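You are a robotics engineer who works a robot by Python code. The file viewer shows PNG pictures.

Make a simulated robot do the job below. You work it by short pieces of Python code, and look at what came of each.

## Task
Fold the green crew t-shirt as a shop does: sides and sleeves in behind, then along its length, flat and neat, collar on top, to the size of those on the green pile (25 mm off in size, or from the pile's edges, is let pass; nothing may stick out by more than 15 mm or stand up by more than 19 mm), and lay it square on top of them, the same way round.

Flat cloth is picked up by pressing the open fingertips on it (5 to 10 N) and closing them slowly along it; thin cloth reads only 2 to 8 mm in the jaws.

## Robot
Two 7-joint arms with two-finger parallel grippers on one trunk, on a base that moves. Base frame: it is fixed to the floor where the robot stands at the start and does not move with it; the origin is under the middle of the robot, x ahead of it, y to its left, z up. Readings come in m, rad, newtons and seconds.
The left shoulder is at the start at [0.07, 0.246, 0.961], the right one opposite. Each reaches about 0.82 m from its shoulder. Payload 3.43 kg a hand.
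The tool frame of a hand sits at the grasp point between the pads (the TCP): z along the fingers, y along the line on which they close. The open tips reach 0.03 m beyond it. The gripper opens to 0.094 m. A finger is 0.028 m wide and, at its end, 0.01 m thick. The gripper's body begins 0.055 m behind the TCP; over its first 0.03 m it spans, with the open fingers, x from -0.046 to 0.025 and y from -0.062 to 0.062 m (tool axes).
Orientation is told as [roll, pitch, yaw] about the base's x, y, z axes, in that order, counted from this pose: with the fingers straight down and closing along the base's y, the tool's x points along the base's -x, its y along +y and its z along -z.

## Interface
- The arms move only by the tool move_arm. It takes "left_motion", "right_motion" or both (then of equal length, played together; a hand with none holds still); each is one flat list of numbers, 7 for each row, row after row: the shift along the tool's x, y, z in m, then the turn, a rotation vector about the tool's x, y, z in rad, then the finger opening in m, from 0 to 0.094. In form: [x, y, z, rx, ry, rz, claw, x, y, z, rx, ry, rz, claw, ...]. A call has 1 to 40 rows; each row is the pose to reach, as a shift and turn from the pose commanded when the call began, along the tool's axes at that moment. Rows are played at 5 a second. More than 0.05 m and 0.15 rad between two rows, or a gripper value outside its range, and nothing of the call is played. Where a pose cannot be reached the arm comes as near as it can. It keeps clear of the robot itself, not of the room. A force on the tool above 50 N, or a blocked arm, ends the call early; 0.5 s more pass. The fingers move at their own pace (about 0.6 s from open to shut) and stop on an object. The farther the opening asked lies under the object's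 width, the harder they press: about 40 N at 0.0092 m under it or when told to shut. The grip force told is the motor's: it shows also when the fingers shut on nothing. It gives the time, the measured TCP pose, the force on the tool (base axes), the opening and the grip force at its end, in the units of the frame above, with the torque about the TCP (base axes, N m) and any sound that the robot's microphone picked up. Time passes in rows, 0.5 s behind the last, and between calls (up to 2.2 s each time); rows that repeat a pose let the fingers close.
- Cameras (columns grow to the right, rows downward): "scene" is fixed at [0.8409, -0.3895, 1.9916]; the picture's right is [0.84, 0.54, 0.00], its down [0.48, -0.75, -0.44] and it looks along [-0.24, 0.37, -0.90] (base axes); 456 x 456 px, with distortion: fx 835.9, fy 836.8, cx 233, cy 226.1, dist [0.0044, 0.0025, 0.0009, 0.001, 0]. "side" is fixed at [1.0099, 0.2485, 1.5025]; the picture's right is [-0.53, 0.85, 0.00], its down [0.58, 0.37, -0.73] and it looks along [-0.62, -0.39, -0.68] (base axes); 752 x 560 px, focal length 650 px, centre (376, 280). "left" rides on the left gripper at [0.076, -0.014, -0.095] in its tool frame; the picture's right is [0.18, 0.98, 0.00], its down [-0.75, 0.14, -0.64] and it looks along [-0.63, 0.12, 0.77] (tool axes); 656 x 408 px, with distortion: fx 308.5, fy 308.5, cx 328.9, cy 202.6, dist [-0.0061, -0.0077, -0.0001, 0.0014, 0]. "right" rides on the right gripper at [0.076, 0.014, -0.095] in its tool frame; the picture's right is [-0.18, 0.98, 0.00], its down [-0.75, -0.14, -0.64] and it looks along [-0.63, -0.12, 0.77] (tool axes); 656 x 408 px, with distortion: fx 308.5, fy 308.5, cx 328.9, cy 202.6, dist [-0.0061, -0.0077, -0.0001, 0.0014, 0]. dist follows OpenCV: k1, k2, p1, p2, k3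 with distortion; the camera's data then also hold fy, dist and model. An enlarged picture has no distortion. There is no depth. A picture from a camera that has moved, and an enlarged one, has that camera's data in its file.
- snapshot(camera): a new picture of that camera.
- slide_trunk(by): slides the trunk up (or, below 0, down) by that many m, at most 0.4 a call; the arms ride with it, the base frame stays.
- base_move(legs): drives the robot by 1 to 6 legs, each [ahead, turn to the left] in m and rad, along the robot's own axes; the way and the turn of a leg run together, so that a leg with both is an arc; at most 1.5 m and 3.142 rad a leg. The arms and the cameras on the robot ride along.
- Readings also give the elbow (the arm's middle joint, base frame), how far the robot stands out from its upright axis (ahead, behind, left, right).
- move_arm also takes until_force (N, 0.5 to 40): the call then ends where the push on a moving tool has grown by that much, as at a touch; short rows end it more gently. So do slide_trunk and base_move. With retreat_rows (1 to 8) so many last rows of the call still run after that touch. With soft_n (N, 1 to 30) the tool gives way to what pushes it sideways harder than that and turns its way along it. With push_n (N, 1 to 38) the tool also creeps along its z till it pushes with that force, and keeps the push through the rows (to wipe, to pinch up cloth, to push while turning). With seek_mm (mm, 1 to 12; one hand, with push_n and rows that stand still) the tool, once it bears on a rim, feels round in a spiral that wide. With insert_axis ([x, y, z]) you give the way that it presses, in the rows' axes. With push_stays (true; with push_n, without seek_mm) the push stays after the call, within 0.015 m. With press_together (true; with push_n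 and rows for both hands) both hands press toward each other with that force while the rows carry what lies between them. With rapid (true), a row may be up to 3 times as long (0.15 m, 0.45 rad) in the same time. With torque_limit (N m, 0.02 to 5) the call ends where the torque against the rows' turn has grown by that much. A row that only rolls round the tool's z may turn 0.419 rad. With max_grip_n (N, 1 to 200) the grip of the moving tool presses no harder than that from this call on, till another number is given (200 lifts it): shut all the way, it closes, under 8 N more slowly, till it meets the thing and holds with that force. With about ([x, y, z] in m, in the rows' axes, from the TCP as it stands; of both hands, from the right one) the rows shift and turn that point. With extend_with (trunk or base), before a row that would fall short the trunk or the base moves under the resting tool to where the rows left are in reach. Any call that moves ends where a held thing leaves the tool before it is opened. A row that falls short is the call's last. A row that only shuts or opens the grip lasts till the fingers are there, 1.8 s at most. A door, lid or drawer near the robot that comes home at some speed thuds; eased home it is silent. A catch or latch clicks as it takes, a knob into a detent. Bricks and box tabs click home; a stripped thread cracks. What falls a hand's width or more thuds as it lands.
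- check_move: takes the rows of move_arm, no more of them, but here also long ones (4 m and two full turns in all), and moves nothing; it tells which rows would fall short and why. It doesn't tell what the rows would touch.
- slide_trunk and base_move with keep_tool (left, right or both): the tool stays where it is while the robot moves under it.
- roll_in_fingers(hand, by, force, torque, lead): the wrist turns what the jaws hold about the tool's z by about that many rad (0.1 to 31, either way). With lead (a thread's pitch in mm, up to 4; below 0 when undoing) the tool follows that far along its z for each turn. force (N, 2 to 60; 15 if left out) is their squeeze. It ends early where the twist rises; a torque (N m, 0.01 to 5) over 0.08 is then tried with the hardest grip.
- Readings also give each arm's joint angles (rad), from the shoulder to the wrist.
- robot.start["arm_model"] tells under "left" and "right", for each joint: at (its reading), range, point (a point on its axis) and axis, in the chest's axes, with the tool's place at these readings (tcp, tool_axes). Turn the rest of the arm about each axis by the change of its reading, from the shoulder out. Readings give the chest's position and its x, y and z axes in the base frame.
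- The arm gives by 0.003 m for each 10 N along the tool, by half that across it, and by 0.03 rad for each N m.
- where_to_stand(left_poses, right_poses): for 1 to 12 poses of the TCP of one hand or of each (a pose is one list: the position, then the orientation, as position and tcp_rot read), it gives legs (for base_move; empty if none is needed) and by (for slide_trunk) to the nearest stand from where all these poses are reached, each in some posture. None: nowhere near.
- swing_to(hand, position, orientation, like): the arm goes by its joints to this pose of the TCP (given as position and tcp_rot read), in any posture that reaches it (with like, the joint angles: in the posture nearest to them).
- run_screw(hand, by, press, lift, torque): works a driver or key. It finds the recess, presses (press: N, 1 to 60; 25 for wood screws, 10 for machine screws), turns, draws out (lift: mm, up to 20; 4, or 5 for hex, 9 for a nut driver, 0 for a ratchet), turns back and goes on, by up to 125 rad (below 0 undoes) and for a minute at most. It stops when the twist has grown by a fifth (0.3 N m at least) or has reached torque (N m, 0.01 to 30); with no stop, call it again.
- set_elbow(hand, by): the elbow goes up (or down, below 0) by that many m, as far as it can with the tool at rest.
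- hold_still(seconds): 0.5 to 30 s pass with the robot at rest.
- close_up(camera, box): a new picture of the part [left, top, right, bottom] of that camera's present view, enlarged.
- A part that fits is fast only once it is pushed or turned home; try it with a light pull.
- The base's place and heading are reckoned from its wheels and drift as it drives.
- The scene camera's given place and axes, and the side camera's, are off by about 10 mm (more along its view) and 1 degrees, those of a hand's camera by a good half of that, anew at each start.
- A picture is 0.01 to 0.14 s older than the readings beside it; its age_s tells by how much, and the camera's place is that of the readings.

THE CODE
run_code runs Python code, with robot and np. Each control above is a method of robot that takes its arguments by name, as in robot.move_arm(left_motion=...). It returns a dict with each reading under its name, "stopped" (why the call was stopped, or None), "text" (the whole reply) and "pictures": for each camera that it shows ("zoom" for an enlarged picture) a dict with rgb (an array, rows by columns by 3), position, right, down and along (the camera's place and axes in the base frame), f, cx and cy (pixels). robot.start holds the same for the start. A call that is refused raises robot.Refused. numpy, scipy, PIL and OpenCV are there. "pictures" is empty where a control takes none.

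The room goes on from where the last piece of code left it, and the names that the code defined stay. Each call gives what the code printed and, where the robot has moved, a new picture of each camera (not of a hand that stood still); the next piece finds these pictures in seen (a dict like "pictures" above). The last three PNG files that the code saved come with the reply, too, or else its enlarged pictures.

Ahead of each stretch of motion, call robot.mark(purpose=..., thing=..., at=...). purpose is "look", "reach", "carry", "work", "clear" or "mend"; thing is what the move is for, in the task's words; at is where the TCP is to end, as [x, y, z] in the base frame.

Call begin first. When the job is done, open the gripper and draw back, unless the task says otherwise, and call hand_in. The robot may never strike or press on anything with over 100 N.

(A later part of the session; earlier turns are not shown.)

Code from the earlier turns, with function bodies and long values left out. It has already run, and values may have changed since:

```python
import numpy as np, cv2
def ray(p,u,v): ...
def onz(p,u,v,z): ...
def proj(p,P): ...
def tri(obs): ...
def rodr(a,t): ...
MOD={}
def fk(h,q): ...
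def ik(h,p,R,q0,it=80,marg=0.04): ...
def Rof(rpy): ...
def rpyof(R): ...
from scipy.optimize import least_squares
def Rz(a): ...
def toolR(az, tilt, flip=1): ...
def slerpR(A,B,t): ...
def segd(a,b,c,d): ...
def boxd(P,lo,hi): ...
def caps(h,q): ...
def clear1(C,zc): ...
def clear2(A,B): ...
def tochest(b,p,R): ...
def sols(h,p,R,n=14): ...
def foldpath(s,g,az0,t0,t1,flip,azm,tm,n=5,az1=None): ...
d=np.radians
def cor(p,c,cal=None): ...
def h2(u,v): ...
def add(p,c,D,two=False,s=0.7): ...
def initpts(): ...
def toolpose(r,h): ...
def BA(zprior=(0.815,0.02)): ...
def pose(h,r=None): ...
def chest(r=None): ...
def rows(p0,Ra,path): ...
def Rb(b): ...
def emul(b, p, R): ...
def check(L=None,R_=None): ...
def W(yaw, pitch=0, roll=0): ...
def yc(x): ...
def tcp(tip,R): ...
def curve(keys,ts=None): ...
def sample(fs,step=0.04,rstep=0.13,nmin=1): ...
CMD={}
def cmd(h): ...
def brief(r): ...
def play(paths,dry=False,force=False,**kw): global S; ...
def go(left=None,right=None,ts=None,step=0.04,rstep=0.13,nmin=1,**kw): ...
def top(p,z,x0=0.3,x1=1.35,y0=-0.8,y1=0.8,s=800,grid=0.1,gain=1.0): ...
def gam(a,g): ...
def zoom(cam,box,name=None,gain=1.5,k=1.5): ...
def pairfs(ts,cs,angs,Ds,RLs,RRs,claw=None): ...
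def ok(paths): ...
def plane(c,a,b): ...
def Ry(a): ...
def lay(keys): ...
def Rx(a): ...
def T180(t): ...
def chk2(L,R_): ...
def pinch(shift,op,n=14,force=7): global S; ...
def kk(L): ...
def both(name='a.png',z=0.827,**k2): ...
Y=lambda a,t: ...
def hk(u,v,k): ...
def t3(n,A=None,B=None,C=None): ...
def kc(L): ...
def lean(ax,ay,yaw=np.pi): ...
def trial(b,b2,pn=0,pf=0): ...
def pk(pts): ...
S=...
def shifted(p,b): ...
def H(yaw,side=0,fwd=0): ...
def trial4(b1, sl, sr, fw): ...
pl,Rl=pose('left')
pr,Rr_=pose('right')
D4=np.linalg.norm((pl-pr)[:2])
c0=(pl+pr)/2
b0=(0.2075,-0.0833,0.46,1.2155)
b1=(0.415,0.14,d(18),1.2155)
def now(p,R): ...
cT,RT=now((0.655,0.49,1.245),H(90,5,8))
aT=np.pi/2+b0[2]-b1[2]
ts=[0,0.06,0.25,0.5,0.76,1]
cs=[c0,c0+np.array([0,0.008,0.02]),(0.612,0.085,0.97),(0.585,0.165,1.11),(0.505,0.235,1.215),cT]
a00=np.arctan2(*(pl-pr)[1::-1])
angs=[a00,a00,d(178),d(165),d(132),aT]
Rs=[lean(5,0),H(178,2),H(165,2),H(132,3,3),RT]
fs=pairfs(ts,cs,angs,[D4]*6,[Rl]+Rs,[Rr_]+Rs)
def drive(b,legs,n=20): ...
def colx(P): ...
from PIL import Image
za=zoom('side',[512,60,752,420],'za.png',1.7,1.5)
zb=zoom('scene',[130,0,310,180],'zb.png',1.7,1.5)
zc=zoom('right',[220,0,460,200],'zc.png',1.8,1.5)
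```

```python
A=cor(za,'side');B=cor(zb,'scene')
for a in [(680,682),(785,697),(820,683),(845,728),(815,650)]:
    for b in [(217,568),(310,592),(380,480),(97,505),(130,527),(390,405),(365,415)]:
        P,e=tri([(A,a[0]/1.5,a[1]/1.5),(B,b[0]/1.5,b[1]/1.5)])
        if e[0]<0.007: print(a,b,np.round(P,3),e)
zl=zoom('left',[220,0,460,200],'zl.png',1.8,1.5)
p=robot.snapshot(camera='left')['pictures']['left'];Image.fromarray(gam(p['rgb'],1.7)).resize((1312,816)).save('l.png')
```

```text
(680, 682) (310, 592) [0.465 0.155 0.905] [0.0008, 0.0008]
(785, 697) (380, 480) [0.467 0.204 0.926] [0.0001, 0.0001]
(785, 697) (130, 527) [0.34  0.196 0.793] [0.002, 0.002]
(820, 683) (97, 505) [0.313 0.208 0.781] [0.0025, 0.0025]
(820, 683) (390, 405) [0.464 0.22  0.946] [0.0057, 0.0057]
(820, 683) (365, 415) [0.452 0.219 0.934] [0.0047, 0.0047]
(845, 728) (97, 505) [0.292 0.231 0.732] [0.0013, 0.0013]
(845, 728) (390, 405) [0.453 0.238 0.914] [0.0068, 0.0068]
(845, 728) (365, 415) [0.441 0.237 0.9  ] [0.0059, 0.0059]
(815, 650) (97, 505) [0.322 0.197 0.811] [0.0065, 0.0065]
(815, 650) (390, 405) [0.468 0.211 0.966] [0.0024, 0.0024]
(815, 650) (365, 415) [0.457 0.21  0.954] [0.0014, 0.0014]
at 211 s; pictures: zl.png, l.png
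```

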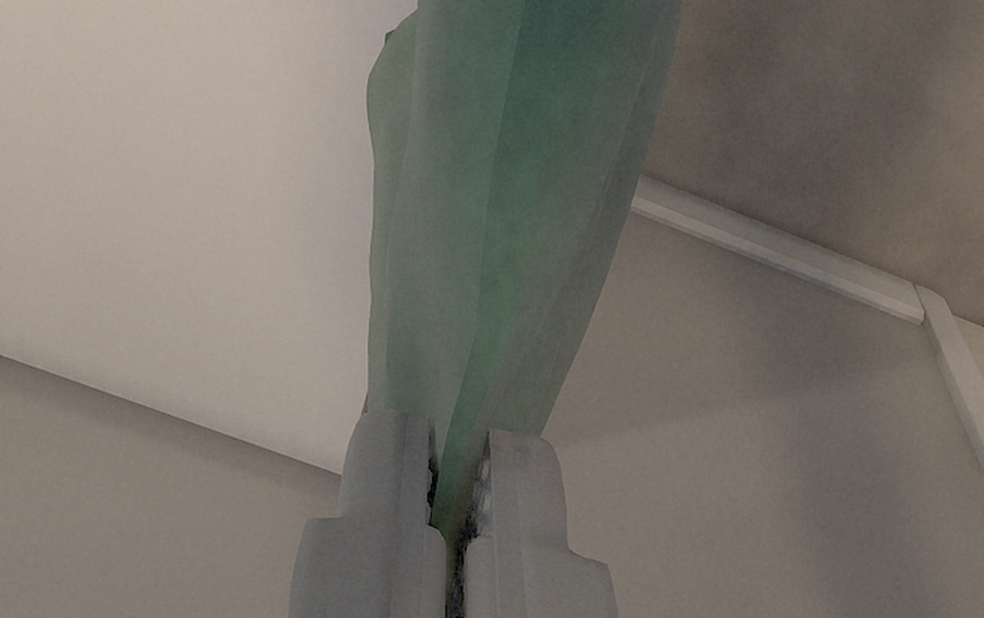

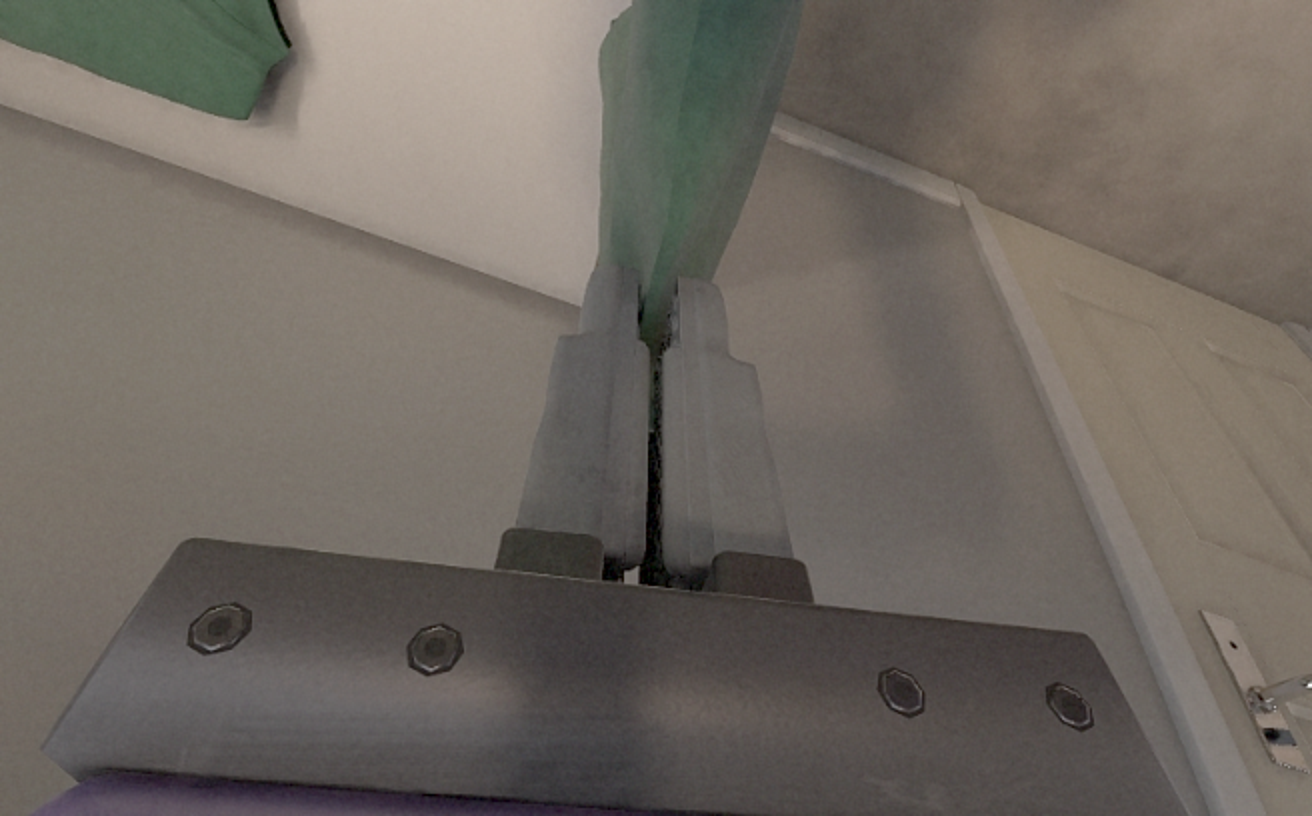

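```python
print(b0,b1)
try: print(D4)
except Exception as e: print(e)
print(S['text'])
legs=[[0.03, d(55)-0.46],[0.170,0],[0.111, d(18)-d(55)]]
bb=np.array([0.2099,-0.0838,0.46]);P=drive(bb,legs)
def carry(p,b):
    q=Rz(-bb[2])@(np.array(p)-[bb[0],bb[1],0]);return Rz(b[2])@q+[b[0],b[1],0]
for b in P[9::10]: print(np.round(b,3),np.round(carry([0.076,0.444,1.256],b),3),np.round(carry(pose('left')[0],b),3),np.round(carry(pose('right')[0],b),3),np.round(carry([0.467,-0.149,1.464],b),3))
```

```text
(0.2075, -0.0833, 0.46, 1.2155) (0.415, 0.14, np.float64(0.3141592653589793), 1.2155)
0.2158194847552
time: 208.3
left_position: [0.3806, 0.4061, 1.242]
left_tcp_rot: [-0.138, -0.087, 1.717]
left_force: [0.6, -1.9, -0.7]
left_moment: [0.16, 0.08, 0.07]
left_opening: 0.007
left_finger_force: 11.6
left_joint angles: [2.37, 1.466, 1.435, 2.108, 0.778, 2.63, -2.29]
left_elbow: [0.076, 0.444, 1.256]
right_position: [0.412, 0.195, 1.2422]
right_tcp_rot: [-0.134, -0.082, 1.717]
right_force: [0.3, -0.4, -1.1]
right_moment: [0.09, 0.06, 0.09]
right_opening: 0.0038
right_finger_force: 40.1
right_joint angles: [2.674, -0.154, 1.325, 1.503, -0.103, -1.583, 0.634]
right_elbow: [0.467, -0.149, 1.464]
left joints allow a turn about the tool's z of: [0.698, -5.411]
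right joints allow a turn about the tool's z of: [2.618, -4.712]
trunk travel left (down, up): [-0.796, 0.044]
robot x, y, heading: [0.2099, -0.0838, 0.46]
stands out: [0.42, 0.27, 0.6, 0.31]
chest position: [0.2083, -0.0828, 1.2157]
chest axes: [[0.8967, 0.4425, -0.0003], [-0.4425, 0.8967, 0.0], [0.0003, 0.0001, 1.0]]
stops so far: 1
[ 0.222 -0.076  0.71 ] [-0.038  0.403  1.256] [0.267 0.441 1.242] [0.349 0.245 1.242] [ 0.488 -0.075  1.464]
[ 0.232 -0.064  0.96 ] [-0.138  0.335  1.256] [0.147 0.447 1.242] [0.276 0.277 1.242] [0.489 0.002 1.464]
[0.281 0.005 0.96 ] [-0.089  0.404  1.256] [0.196 0.517 1.242] [0.325 0.347 1.242] [0.538 0.071 1.464]
[0.33  0.075 0.96 ] [-0.041  0.474  1.256] [0.245 0.587 1.242] [0.374 0.416 1.242] [0.587 0.141 1.464]
[0.368 0.114 0.637] [0.144 0.61  1.256] [0.45  0.627 1.242] [0.518 0.424 1.242] [0.633 0.095 1.464]
[0.418 0.14  0.314] [0.362 0.681 1.256] [0.658 0.6   1.242] [0.658 0.386 1.242] [0.663 0.038 1.464]
at 211 s; pictures: none, as the robot has not moved
```

```python
def path_for(b,sL=10,sR=20,f=15):
    L=[];R_=[]
    for (x,z,k) in [(0.67,1.2,0.3),(0.76,1.12,0.5),(0.85,1.04,0.8),(0.99,0.895,1),(1.035,0.868,1)]:
        L.append((b,np.array([x,0.60,z]),H(90,sL*k,f*k)));R_.append((b,np.array([x,0.385,z]),H(90,sR*k,f*k)))
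    L.append((b,np.array([1.08,0.60,0.875]),H(90,sL,29)));R_.append((b,np.array([1.08,0.385,0.875]),H(90,sR,29)))
    return L,R_
for b in [(0.415,0.11,d(18),1.2155),(0.415,0.11,d(22),1.2155),(0.42,0.10,d(20),1.2155),(0.415,0.12,d(20),1.2155)]:
    for sR in (12,20):
        print(np.round(b,3),sR,chk2(*path_for(b,8,sR)))
```

```text
[0.415 0.11  0.314 1.216] 12 right hand would fall short: row 6 (row 6: the arm would meet the robot's body; short by 0.018 m and 0.122 rad; the last pose is in reach with the trunk moved by -0.05 m; with extend_with the robot looks for a place from which the rows are in reach)
[0.415 0.11  0.314 1.216] 20 every row is in reach
[0.415 0.11  0.384 1.216] 12 left hand would fall short: row 5, 6 (row 5: the arm is stretched; short by 0.014 m and 0.0 rad; the last pose is in reach with the trunk moved by -0.1 m; with extend_with the robot looks for a place from which the rows are in reach)
[0.415 0.11  0.384 1.216] 20 left hand would fall short: row 5, 6 (row 5: the arm is stretched; short by 0.014 m and 0.0 rad; the last pose is in reach with the trunk moved by -0.1 m; with extend_with the robot looks for a place from which the rows are in reach)
[0.42  0.1   0.349 1.216] 12 left hand would fall short: row 5, 6 (row 5: the arm is stretched; short by 0.003 m and 0.0 rad; the last pose is in reach with the trunk moved by -0.05 m; with extend_with the robot looks for a place from which the rows are in reach)
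[0.42  0.1   0.349 1.216] 20 left hand would fall short: row 5, 6 (row 5: the arm is stretched; short by 0.003 m and 0.0 rad; the last pose is in reach with the trunk moved by -0.05 m; with extend_with the robot looks for a place from which the rows are in reach)
[0.415 0.12  0.349 1.216] 12 every row is in reach
[0.415 0.12  0.349 1.216] 20 every row is in reach
at 211 s; pictures: scene, side
```

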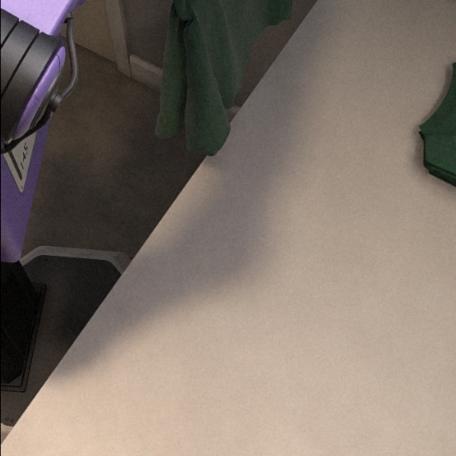

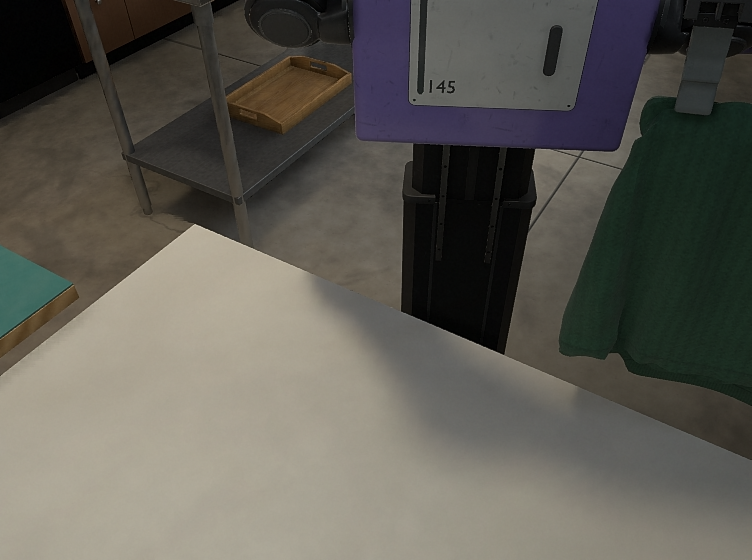

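```python
pl=robot.snapshot(camera='left')['pictures']['left'];pr=robot.snapshot(camera='right')['pictures']['right']
print('skirting foot',np.round(onz(pl,390,57,0),3),np.round(onz(pl,478,91,0),3),np.round(onz(pr,400,86,0),3),np.round(onz(pr,508,87,0),3))
print('table edge',np.round(onz(pl,0,52,0.821),3),np.round(onz(pl,288,153,0.821),3),np.round(onz(pr,102,210,0.821),3),np.round(onz(pr,250,219,0.821),3))
from scipy.optimize import least_squares
tgt=np.array([0.415,0.115,d(18)])
def mk(v): return [[0.03,v[0]-0.46],[v[1],0],[v[2],d(18)-v[0]]]
r=least_squares(lambda v:np.r_[drive(bb,mk(v))[-1][:2]-tgt[:2],0.01*(v[2]-0.11)],[d(50),0.16,0.11])
legs=mk(r.x);P=drive(bb,legs);print(np.round(legs,3),np.degrees(r.x[0]),P[-1])
print(chk2(*path_for((0.415,0.115,d(18),1.2155),8,18)))
for b in P[9::10]: print(np.round(b,3),np.round(carry([0.076,0.444,1.256],b),3),np.round(carry(pose('left')[0],b),3),np.round(carry(pose('right')[0],b),3))
```

```text
skirting foot [0.215 0.714 0.   ] [-0.18   0.705  0.   ] [0.272 0.727 0.   ] [-0.174  0.728  0.   ]
table edge [1.012 0.722 0.821] [0.435 0.716 0.821] [1.132 0.707 0.821] [0.697 0.708 0.821]
[[ 0.03   0.443]
 [ 0.15   0.   ]
 [ 0.11  -0.589]] 51.75532745986961 [0.415      0.115      0.31415927]
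every row is in reach
[ 0.222 -0.076  0.682] [-0.024  0.41   1.256] [0.281 0.44  1.242] [0.358 0.241 1.242]
[ 0.233 -0.065  0.903] [-0.114  0.354  1.256] [0.177 0.451 1.242] [0.296 0.273 1.242]
[ 0.28  -0.006  0.903] [-0.068  0.413  1.256] [0.224 0.51  1.242] [0.343 0.333 1.242]
[0.326 0.053 0.903] [-0.021  0.472  1.256] [0.27  0.569 1.242] [0.389 0.392 1.242]
[0.366 0.091 0.609] [0.155 0.593 1.256] [0.462 0.6   1.242] [0.524 0.396 1.242]
[0.415 0.115 0.314] [0.359 0.657 1.256] [0.655 0.575 1.242] [0.655 0.361 1.242]
at 211 s; pictures: scene, side
```

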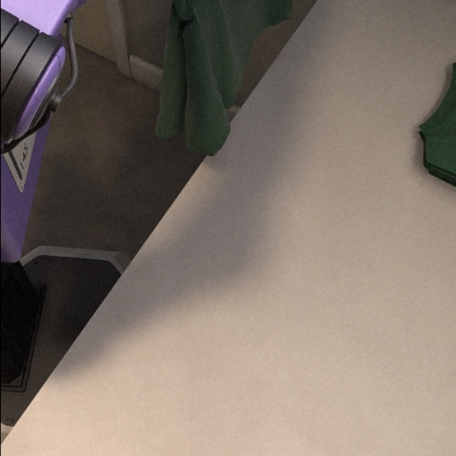

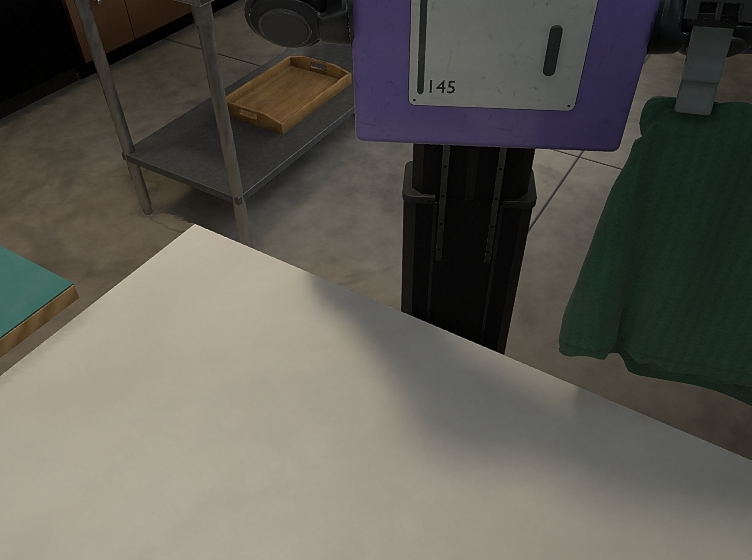

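```python
AM=robot.start['arm_model']
for h in AM:
    print(h,AM[h].keys() if isinstance(AM[h],dict) else len(AM[h]))
print(AM['left'])
print([k for k in S.keys()])
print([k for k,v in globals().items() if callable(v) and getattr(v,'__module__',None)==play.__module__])
```

```text
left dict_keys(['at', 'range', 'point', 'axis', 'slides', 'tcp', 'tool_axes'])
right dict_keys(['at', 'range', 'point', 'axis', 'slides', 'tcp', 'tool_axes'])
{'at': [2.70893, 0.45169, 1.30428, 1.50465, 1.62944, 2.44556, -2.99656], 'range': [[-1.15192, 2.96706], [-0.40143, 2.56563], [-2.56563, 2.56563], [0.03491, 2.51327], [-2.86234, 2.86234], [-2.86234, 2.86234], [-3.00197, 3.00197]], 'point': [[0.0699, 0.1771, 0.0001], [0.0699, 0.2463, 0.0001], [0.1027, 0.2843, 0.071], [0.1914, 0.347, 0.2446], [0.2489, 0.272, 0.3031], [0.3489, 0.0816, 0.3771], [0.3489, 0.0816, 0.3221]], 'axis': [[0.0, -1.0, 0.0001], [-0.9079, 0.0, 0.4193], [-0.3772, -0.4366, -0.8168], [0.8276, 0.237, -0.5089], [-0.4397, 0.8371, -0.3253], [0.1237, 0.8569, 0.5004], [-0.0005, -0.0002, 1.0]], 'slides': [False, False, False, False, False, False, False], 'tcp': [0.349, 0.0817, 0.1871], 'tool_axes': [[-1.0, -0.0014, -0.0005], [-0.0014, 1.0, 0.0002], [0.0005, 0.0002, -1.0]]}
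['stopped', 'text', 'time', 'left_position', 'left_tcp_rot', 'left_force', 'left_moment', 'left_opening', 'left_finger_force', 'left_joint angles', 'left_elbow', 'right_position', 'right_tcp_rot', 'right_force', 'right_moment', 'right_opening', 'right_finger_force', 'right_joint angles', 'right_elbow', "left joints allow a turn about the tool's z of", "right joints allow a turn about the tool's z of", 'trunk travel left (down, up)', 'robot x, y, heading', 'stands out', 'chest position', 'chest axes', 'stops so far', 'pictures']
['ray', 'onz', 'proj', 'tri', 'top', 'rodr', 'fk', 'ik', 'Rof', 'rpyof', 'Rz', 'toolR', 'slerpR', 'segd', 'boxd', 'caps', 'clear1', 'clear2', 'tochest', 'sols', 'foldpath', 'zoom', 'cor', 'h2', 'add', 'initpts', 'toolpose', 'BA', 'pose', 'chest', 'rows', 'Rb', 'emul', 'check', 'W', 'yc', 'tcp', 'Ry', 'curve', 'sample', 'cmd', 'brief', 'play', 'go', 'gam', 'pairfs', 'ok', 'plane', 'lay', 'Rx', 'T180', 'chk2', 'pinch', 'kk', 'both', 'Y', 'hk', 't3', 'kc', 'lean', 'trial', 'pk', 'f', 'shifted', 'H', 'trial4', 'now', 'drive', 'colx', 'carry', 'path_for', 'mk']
at 211 s; pictures: none, as the robot has not moved
```

```python
def manifold(h,b,p,R,q0,n=60,st=0.06):
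    pc,Rc=tochest(b,p,R);M,c=Rb(b)
    q,e=ik(h,pc,Rc,q0,200,0.02)
    if e>1e-3: return None,[]
    out=[];lo,hi=MOD[h]['rng'].T
    for sg in(1,-1):
        qq=q.copy();prev=None;seg=[]
        for i in range(n):
            pp,RR,pts,axs=fk(h,qq);J=np.vstack([np.cross(axs,pp-pts).T,axs.T]);v=np.linalg.svd(J)[2][-1]
            if prev is None: v=v*sg*np.sign(v[np.argmax(np.abs(v))])
            elif v@prev<0: v=-v
            prev=v;q2=qq+st*v
            if (q2<lo+.02).any() or (q2>hi-.02).any(): break
            qq,e=ik(h,pc,Rc,q2,20,0.02);seg.append(qq)
        out=seg[::-1]+[q] if sg==1 else out+seg
    return q,[(x,c+M@fk(h,x)[2][3]) for x in out]
bS=(0.415,0.105,d(17),1.2155)
q=np.array(S['left_joint angles'])
for (x,y,z,k) in [(0.66,0.56,1.212,0),(0.70,0.6,1.17,0.4),(0.76,0.6,1.12,0.5),(0.85,0.6,1.04,0.8),(0.93,.6,.95,1),(0.99,0.6,0.895,1),(1.035,0.6,0.868,1)]:
    R=H(90,8*k if k else -5,15*k if k else 8)
    q,mf=manifold('left',bS,tcp(np.array([x,y,z]),R),R,q)
    M,c=Rb(bS);pts=np.array([c+M@v for v in fk('left',q)[2]])
    print((x,z),'q',np.round(q,2),'elb',np.round(pts[3],3),'wrist',np.round(pts[5],3))
    for qq,e in mf[::max(1,len(mf)//5)]+mf[-1:]: print('     ',np.round(e,3),np.round(qq,2))
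```

```text
(0.66, 1.212) q [ 2.34  1.52  1.46  2.05  0.94  2.58 -2.25] elb [0.358 0.646 1.243] wrist [0.629 0.579 1.429]
      [0.369 0.649 1.229] [ 1.31  1.49  2.52  2.05  0.78  2.72 -2.35]
      [0.364 0.648 1.235] [ 1.63  1.51  2.19  2.05  0.86  2.65 -2.3 ]
      [0.361 0.647 1.239] [ 1.97  1.52  1.84  2.05  0.9   2.61 -2.28]
      [0.358 0.646 1.243] [ 2.3   1.52  1.5   2.05  0.94  2.58 -2.26]
      [0.355 0.645 1.247] [ 2.63  1.52  1.16  2.05  0.97  2.55 -2.24]
      [0.352 0.644 1.251] [ 2.92  1.51  0.86  2.05  1.01  2.52 -2.22]
(0.7, 1.17) q [ 2.25  1.45  1.38  1.99  0.84  2.41 -2.23] elb [0.377 0.648 1.25 ] wrist [0.677 0.588 1.388]
      [0.399 0.652 1.211] [ 1.18  1.38  2.52  1.99  0.46  2.75 -2.48]
      [0.389 0.651 1.227] [ 1.49  1.43  2.18  1.99  0.65  2.59 -2.35]
      [0.383 0.65  1.239] [ 1.84  1.45  1.8   1.99  0.75  2.5  -2.29]
      [0.377 0.648 1.249] [ 2.21  1.45  1.42  1.99  0.83  2.42 -2.24]
      [0.372 0.646 1.261] [ 2.57  1.44  1.04  1.99  0.92  2.35 -2.19]
      [0.364 0.642 1.278] [ 2.91  1.39  0.66  1.99  1.03  2.24 -2.14]
      [0.364 0.642 1.278] [ 2.91  1.39  0.66  1.99  1.03  2.24 -2.14]
(0.76, 1.12) q [ 2.09  1.34  1.35  1.91  0.97  2.08 -2.01] elb [0.412 0.649 1.257] wrist [0.731 0.585 1.338]
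      [0.442 0.648 1.179] [ 1.06  1.21  2.52  1.91  0.4   2.57 -2.35]
      [0.427 0.651 1.212] [ 1.38  1.3   2.14  1.91  0.68  2.33 -2.16]
      [0.417 0.651 1.239] [ 1.78  1.34  1.69  1.91  0.86  2.18 -2.06]
      [0.41  0.648 1.264] [ 2.2   1.33  1.22  1.91  1.01  2.05 -2.  ]
      [0.403 0.64  1.298] [ 2.6   1.26  0.77  1.91  1.19  1.89 -1.93]
      [0.397 0.618 1.352] [ 2.89  1.07  0.36  1.91  1.47  1.64 -1.88]
      [0.398 0.607 1.371] [ 2.94  1.    0.28  1.91  1.57  1.56 -1.87]
(0.85, 1.04) q [ 1.86  1.13  1.33  1.73  1.02  1.68 -1.79] elb [0.475 0.642 1.251] wrist [0.804 0.576 1.254]
      [0.499 0.622 1.122] [ 0.92  0.94  2.53  1.73  0.24  2.3  -2.24]
      [0.481 0.642 1.19 ] [ 1.32  1.11  1.98  1.73  0.69  1.95 -1.95]
      [0.475 0.642 1.251] [ 1.86  1.13  1.33  1.73  1.02  1.68 -1.79]
      [0.479 0.622 1.323] [ 2.34  0.98  0.69  1.73  1.39  1.36 -1.69]
      [0.505 0.561 1.405] [ 2.59  0.62  0.22  1.73  1.96  0.98 -1.73]
      [0.546 0.477 1.445] [ 2.62  0.24 -0.08  1.73  2.67  0.75 -2.08]
      [0.554 0.462 1.447] [ 2.62  0.18 -0.12  1.73  2.81  0.74 -2.17]
(0.93, 0.95) q [ 1.63  0.89  1.33  1.43  1.04  1.38 -1.68] elb [0.546 0.618 1.221] wrist [0.873 0.57  1.16 ]
      [0.548 0.576 1.076] [ 0.85  0.66  2.53  1.43  0.11  1.99 -2.19]
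      [0.54  0.611 1.143] [ 1.16  0.86  2.01  1.43  0.59  1.7  -1.89]
      [0.545 0.619 1.212] [ 1.58  0.89  1.41  1.43  0.99  1.42 -1.7 ]
      [0.561 0.6   1.282] [ 1.96  0.76  0.82  1.43  1.42  1.1  -1.59]
      [0.592 0.549 1.343] [ 2.18  0.49  0.35  1.43  2.    0.79 -1.65]
      [0.624 0.486 1.369] [ 2.24  0.2   0.02  1.43  2.69  0.61 -1.97]
      [0.629 0.474 1.37 ] [ 2.24  0.15 -0.03  1.43  2.83  0.6  -2.06]
(0.99, 0.895) q [ 1.49  0.62  1.36  1.02  1.12  1.26 -1.77] elb [0.608 0.573 1.188] wrist [0.933 0.57  1.105]
      [0.601 0.529 1.075] [ 0.94  0.43  2.52  1.02  0.08  1.75 -2.19]
      [0.598 0.564 1.125] [ 1.16  0.59  2.    1.02  0.58  1.54 -1.95]
      [0.606 0.573 1.18 ] [ 1.45  0.63  1.44  1.02  1.05  1.3  -1.79]
      [0.623 0.558 1.234] [ 1.71  0.53  0.89  1.02  1.56  1.04 -1.72]
      [0.646 0.521 1.273] [ 1.87  0.34  0.42  1.02  2.15  0.82 -1.81]
      [0.668 0.474 1.288] [ 1.93  0.11  0.03  1.02  2.8   0.72 -2.06]
      [0.668 0.474 1.288] [ 1.93  0.11  0.03  1.02  2.8   0.72 -2.06]
(1.035, 0.868) q [ 1.39  0.3   1.41  0.47  1.23  1.22 -2.01] elb [0.66  0.498 1.159] wrist [0.978 0.57  1.078]
      [0.682 0.462 1.194] [ 1.6   0.06  0.02  0.47  2.8   0.98 -2.17]
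      [0.674 0.48  1.189] [ 1.57  0.17  0.47  0.47  2.27  1.02 -2.06]
      [0.667 0.492 1.177] [ 1.5   0.26  0.93  0.47  1.74  1.11 -2.  ]
      [0.66  0.498 1.159] [ 1.39  0.3   1.41  0.47  1.23  1.22 -2.01]
      [0.657 0.495 1.139] [ 1.27  0.29  1.91  0.46  0.74  1.35 -2.08]
      [0.657 0.484 1.122] [ 1.16  0.23  2.4   0.46  0.25  1.45 -2.19]
      [0.657 0.48  1.119] [ 1.14  0.2   2.53  0.46  0.13  1.47 -2.22]
at 211 s; pictures: none, as the robot has not moved
```

```python
ps=cor(robot.snapshot(camera='side')['pictures']['side'],'side');pc_=cor(robot.snapshot(camera='scene')['pictures']['scene'],'scene')
P,e=tri([(ps,620,149),(pc_,20,258)]);print('chest corner',np.round(P,3),e,np.round(Rz(-0.46)@(P-[0.2083,-0.0828,1.2157]),3))
for b in [(0.42,0.085,d(14),1.2155),(0.42,0.085,d(17),1.2155),(0.42,0.085,d(14),1.165),(0.42,0.085,d(17),1.165),(0.42,0.085,d(17),1.125),(0.42,0.085,d(20),1.125)]:
    for sL,sR in ((8,12),(12,20)):
        print(np.round(b,3),sR,chk2(*path_for(b,sL,sR))[:260])
```

```text
chest corner [ 0.281 -0.009  0.988] [0.1508, 0.1508] [ 0.098  0.033 -0.227]
[0.42  0.085 0.244 1.216] 12 left hand would fall short: row 1 (row 1: joint 6 at its end (1 is at the shoulder); short by 0.018 m and 0.017 rad; another posture of the arm reaches the last pose; with extend_with the robot looks for a place from which the rows are in reach)
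right hand wou
[0.42  0.085 0.244 1.216] 20 left hand would fall short: row 1 (row 1: joint 6 at its end (1 is at the shoulder); short by 0.018 m and 0.017 rad; another posture of the arm reaches the last pose; with extend_with the robot looks for a place from which the rows are in reach)
right hand wou
[0.42  0.085 0.297 1.216] 12 right hand would fall short: row 5, 6 (row 5: the arm would meet the robot's body; short by 0.03 m and 0.0 rad; no clear posture reaches the last pose from here; it does with the base 0.1 m ahead and 0.0 to the left; with extend_with the robot looks for a plac
[0.42  0.085 0.297 1.216] 20 right hand would fall short: row 6 (row 6: the arm is stretched; short by 0.02 m and 0.122 rad; the last pose is in reach with the trunk moved by -0.05 m; with extend_with the robot looks for a place from which the rows are in reach)
[0.42  0.085 0.244 1.165] 12 left hand would fall short: row 1 (row 1: joint 1, 6 at its end (1 is at the shoulder); short by 0.029 m and 0.035 rad; another posture of the arm reaches the last pose; with extend_with the robot looks for a place from which the rows are in reach)
right hand 
[0.42  0.085 0.244 1.165] 20 left hand would fall short: row 1 (row 1: joint 1, 6 at its end (1 is at the shoulder); short by 0.029 m and 0.035 rad; another posture of the arm reaches the last pose; with extend_with the robot looks for a place from which the rows are in reach)
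right hand 
[0.42  0.085 0.297 1.165] 12 right hand would fall short: row 1, 5, 6 (row 1: the arm would meet the robot's body; short by 0.031 m and 0.035 rad; no clear posture reaches the last pose from here; it does with the base 0.1 m ahead and 0.0 to the left; with extend_with the robot looks for 
[0.42  0.085 0.297 1.165] 20 right hand would fall short: row 1 (row 1: the arm would meet the robot's body; short by 0.012 m and 0.017 rad; another posture of the arm reaches the last pose; with extend_with the robot looks for a place from which the rows are in reach)
[0.42  0.085 0.297 1.125] 12 right hand would fall short: row 1, 2, 5, 6 (row 1: the arm would meet the robot's body; short by 0.045 m and 0.035 rad; no clear posture reaches the last pose from here; it does with the base 0.1 m ahead and 0.0 to the left; it does with the tool turned by [0
[0.42  0.085 0.297 1.125] 20 right hand would fall short: row 1, 2 (row 1: the arm would meet the robot's body; short by 0.036 m and 0.017 rad; another posture of the arm reaches the last pose; with extend_with the robot looks for a place from which the rows are in reach)
[0.42  0.085 0.349 1.125] 12 right hand would fall short: row 1 (row 1: the arm would meet the robot's body; short by 0.031 m and 0.017 rad; another posture of the arm reaches the last pose; with extend_with the robot looks for a place from which the rows are in reach)
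[0.42  0.085 0.349 1.125] 20 right hand would fall short: row 1 (row 1: the arm would meet the robot's body; short by 0.02 m and 0.017 rad; another posture of the arm reaches the last pose; with extend_with the robot looks for a place from which the rows are in reach)
at 211 s; pictures: scene, side
```

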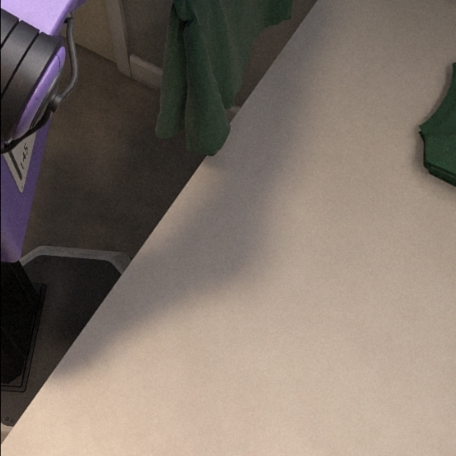

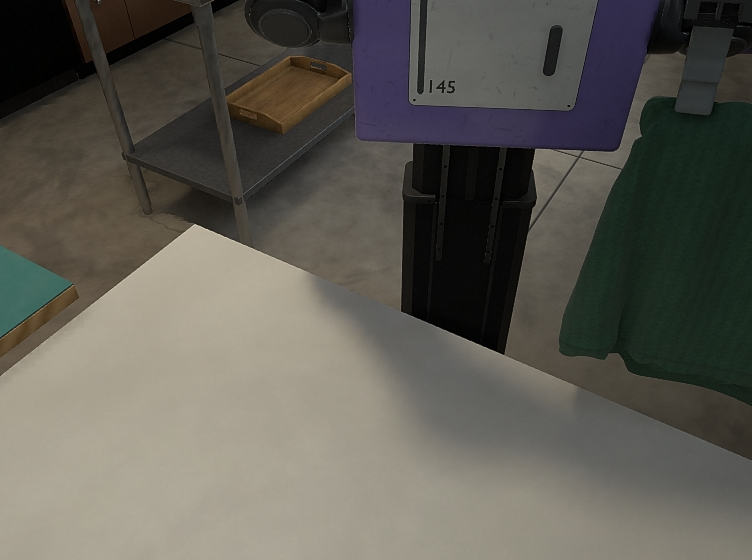

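```python
print([np.round(onz(B,u/1.5,v/1.5,0),3) for u,v in[(5,295),(60,321),(113,346)]])
for b in [(0.42,0.10,d(18),1.2155),(0.425,0.10,d(18),1.2155),(0.425,0.095,d(18),1.2155),(0.425,0.10,d(17),1.2155)]:
    for sL,sR in ((8,16),(10,20)):
        print(np.round(b,3),sR,chk2(*path_for(b,sL,sR))[:160])
tgt=np.array([0.424,0.10,d(18)])
r=least_squares(lambda v:np.r_[drive(bb,mk(v))[-1][:2]-tgt[:2],0.01*(v[2]-0.11)],[d(50),0.16,0.11])
legs=mk(r.x);P=drive(bb,legs);print(np.round(legs,3),np.degrees(r.x[0]),P[-1],colx(P))
```

```text
[array([-0.191,  0.712,  0.   ]), array([-0.141,  0.714,  0.   ]), array([-0.093,  0.716,  0.   ])]
[0.42  0.1   0.314 1.216] 16 every row is in reach
[0.42  0.1   0.314 1.216] 20 every row is in reach
[0.425 0.1   0.314 1.216] 16 every row is in reach
[0.425 0.1   0.314 1.216] 20 every row is in reach
[0.425 0.095 0.314 1.216] 16 every row is in reach
[0.425 0.095 0.314 1.216] 20 every row is in reach
[0.425 0.1   0.297 1.216] 16 every row is in reach
[0.425 0.1   0.297 1.216] 20 every row is in reach
[[ 0.03   0.367]
 [ 0.146  0.   ]
 [ 0.11  -0.513]] 47.36471472212228 [0.424      0.1        0.31415927] 0.40889395859192407
at 211 s; pictures: scene, side
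```

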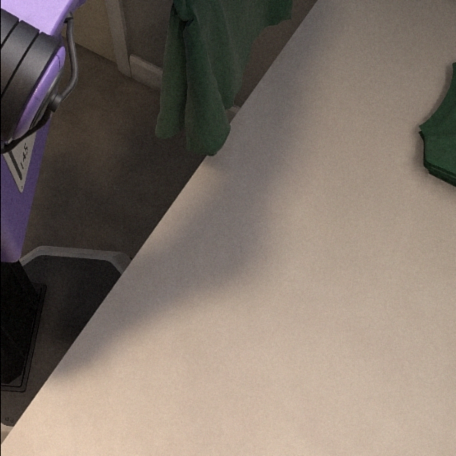

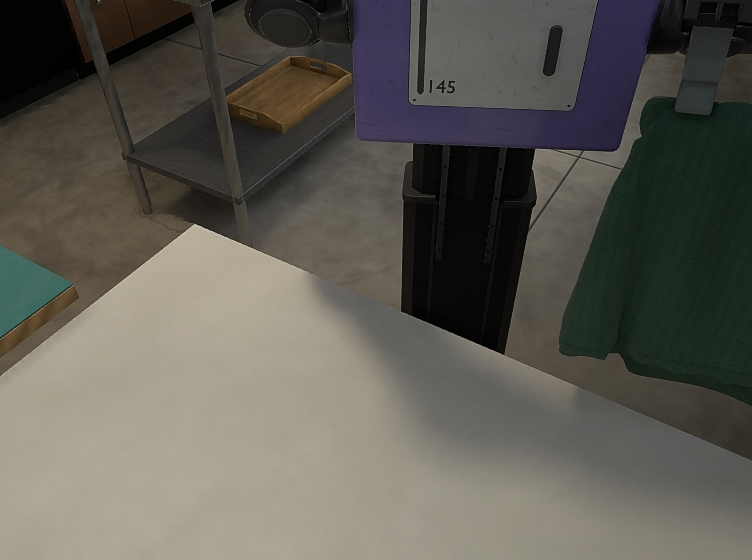

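```python
tgt=np.array([0.425,0.095,d(18)])
r=least_squares(lambda v:np.r_[drive(bb,mk(v))[-1][:2]-tgt[:2],0.01*(v[2]-0.11)],[d(50),0.16,0.11])
legs=[[float(a),float(b)] for a,b in mk(r.x)];P=drive(bb,legs);print(np.round(legs,3),colx(P))
robot.mark(purpose='carry',thing='folded green t-shirt to the green pile',at=[0.665,0.448,1.242])
S=robot.base_move(legs=legs);CMD.clear();brief(S);print(S['stands out'])
```

```text
[[ 0.03   0.347]
 [ 0.143  0.   ]
 [ 0.11  -0.493]] 0.409893958570042
t 215.2 stopped None
left [0.6615, 0.5551, 1.2421] [-7.9 -5.1 90.4] F [0.6, -1.2, -0.9] open 0.0067 10.2 elb [0.364, 0.635, 1.256] q [2.374, 1.466, 1.433, 2.11, 0.777, 2.634, -2.29]
right [0.6634, 0.3423, 1.2418] [-7.8 -4.7 90.1] F [0.7, -0.8, -1.3] open 0.0038 40.0 elb [0.668, -0.006, 1.464] q [2.679, -0.155, 1.323, 1.503, -0.101, -1.581, 0.634]
base [0.4213, 0.0969, 0.319] chest [0.4229, 0.0954, 1.2156] []
[0.42, 0.27, 0.6, 0.31]
at 215 s; pictures: scene, right, left, side
```

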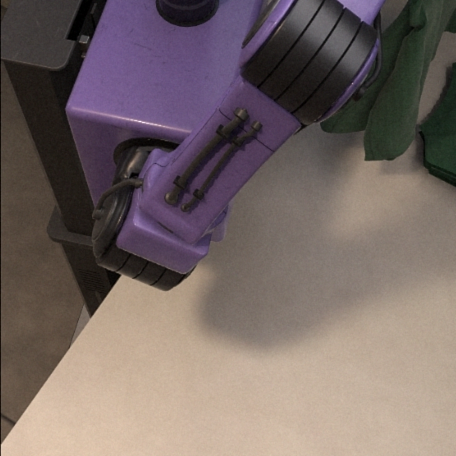

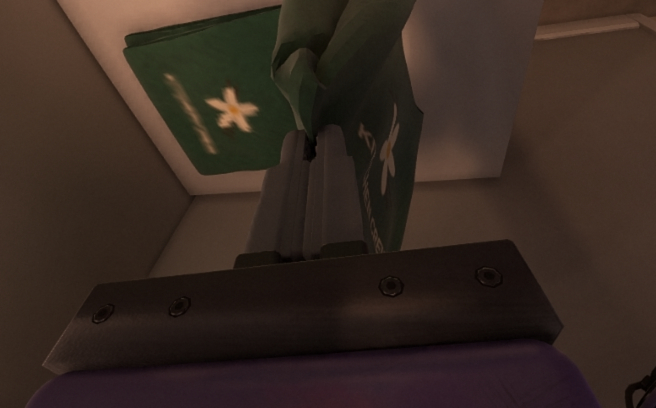

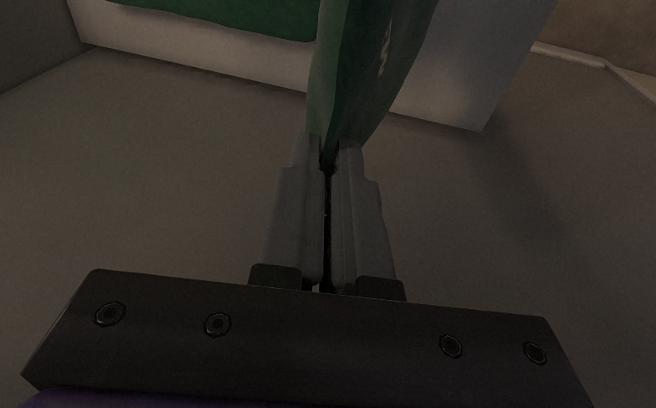

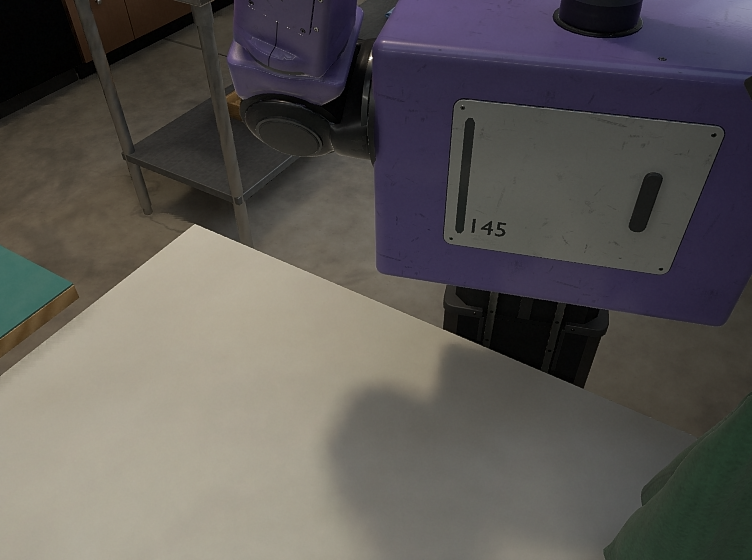

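```python
PR0=robot.snapshot(camera='right')['pictures']['right'];PL0=robot.snapshot(camera='left')['pictures']['left'];PS0=cor(robot.snapshot(camera='scene')['pictures']['scene'],'scene')
kk_=dict(x0=0.55,x1=1.2,y0=0.2,y1=0.8,s=900,grid=0.05,gain=1.9)
ims=[top(p,0.855,**kk_) for p in(PR0,PL0,PS0)]
I=Image.new('RGB',(ims[0].width*3,ims[0].height));[I.paste(m,(i*m.width,0)) for i,m in enumerate(ims)];I.save('a.png')
zb=zoom('scene',[300,0,456,200],'zb.png',1.7,1.8)
zc=zoom('right',[100,0,440,210],'zc.png',2.0,1.8)
```

```text
at 218 s; pictures: a.png, zb.png, zc.png
```

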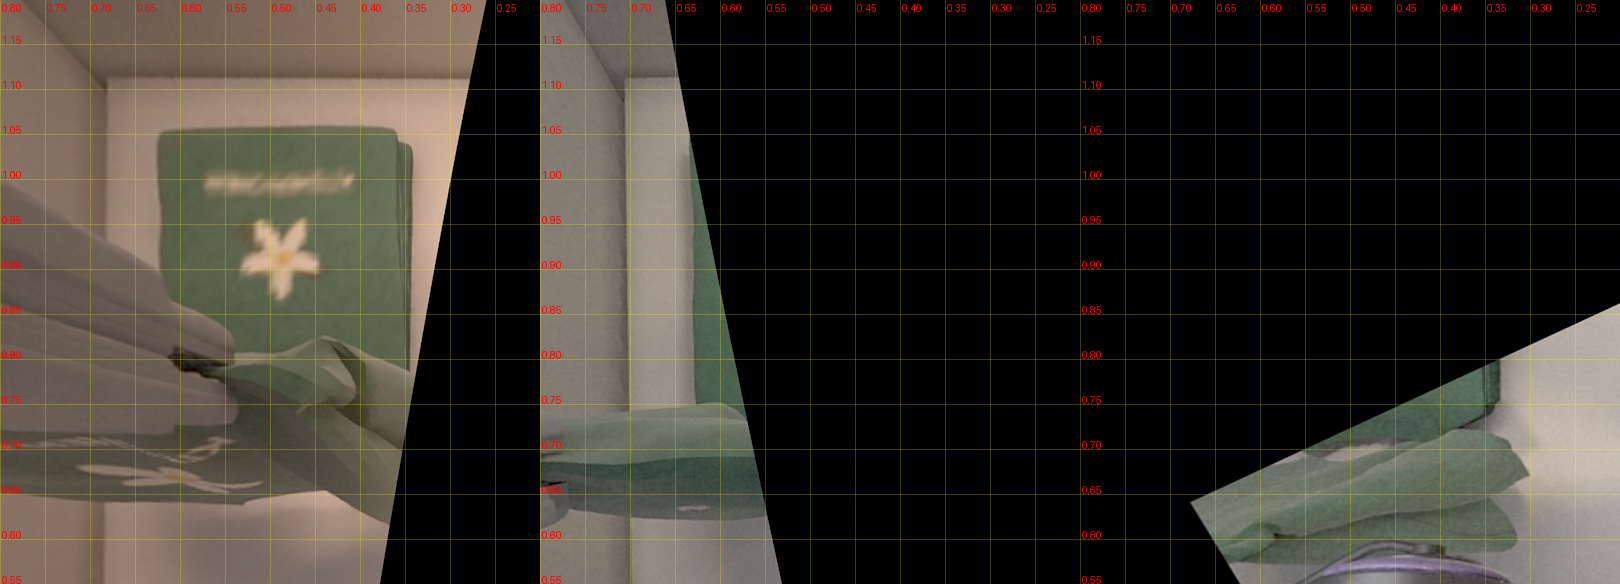

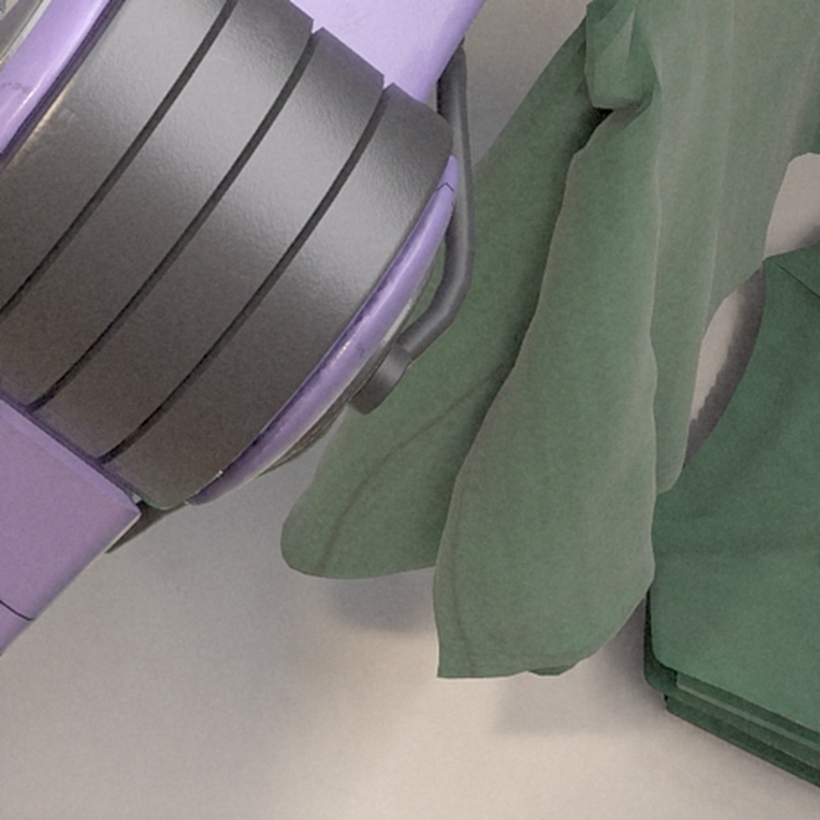

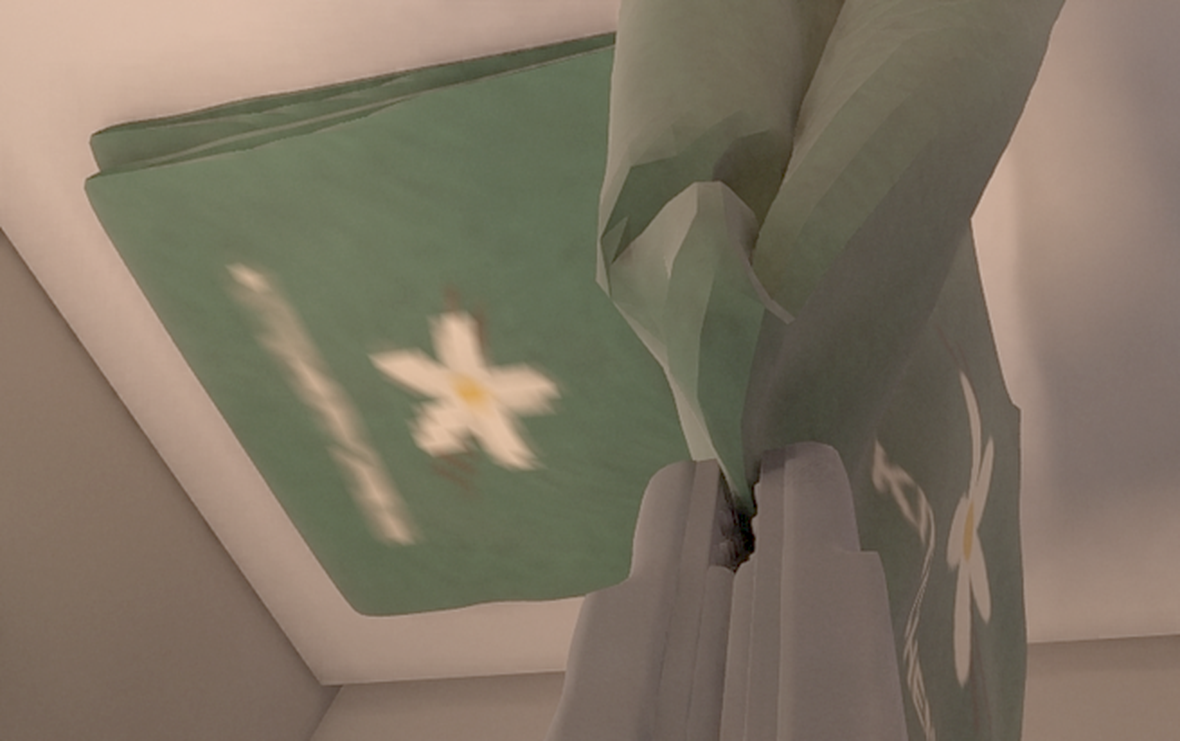

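```python
zl=zoom('left',[260,0,480,160],'zl.png',2.3,1.6)
za=zoom('side',[560,370,752,560],'za.png',1.8,1.4)
zr=zoom('right',[330,0,490,260],'zr.png',2.2,1.8)
```

```text
at 219 s; pictures: zl.png, za.png, zr.png
```

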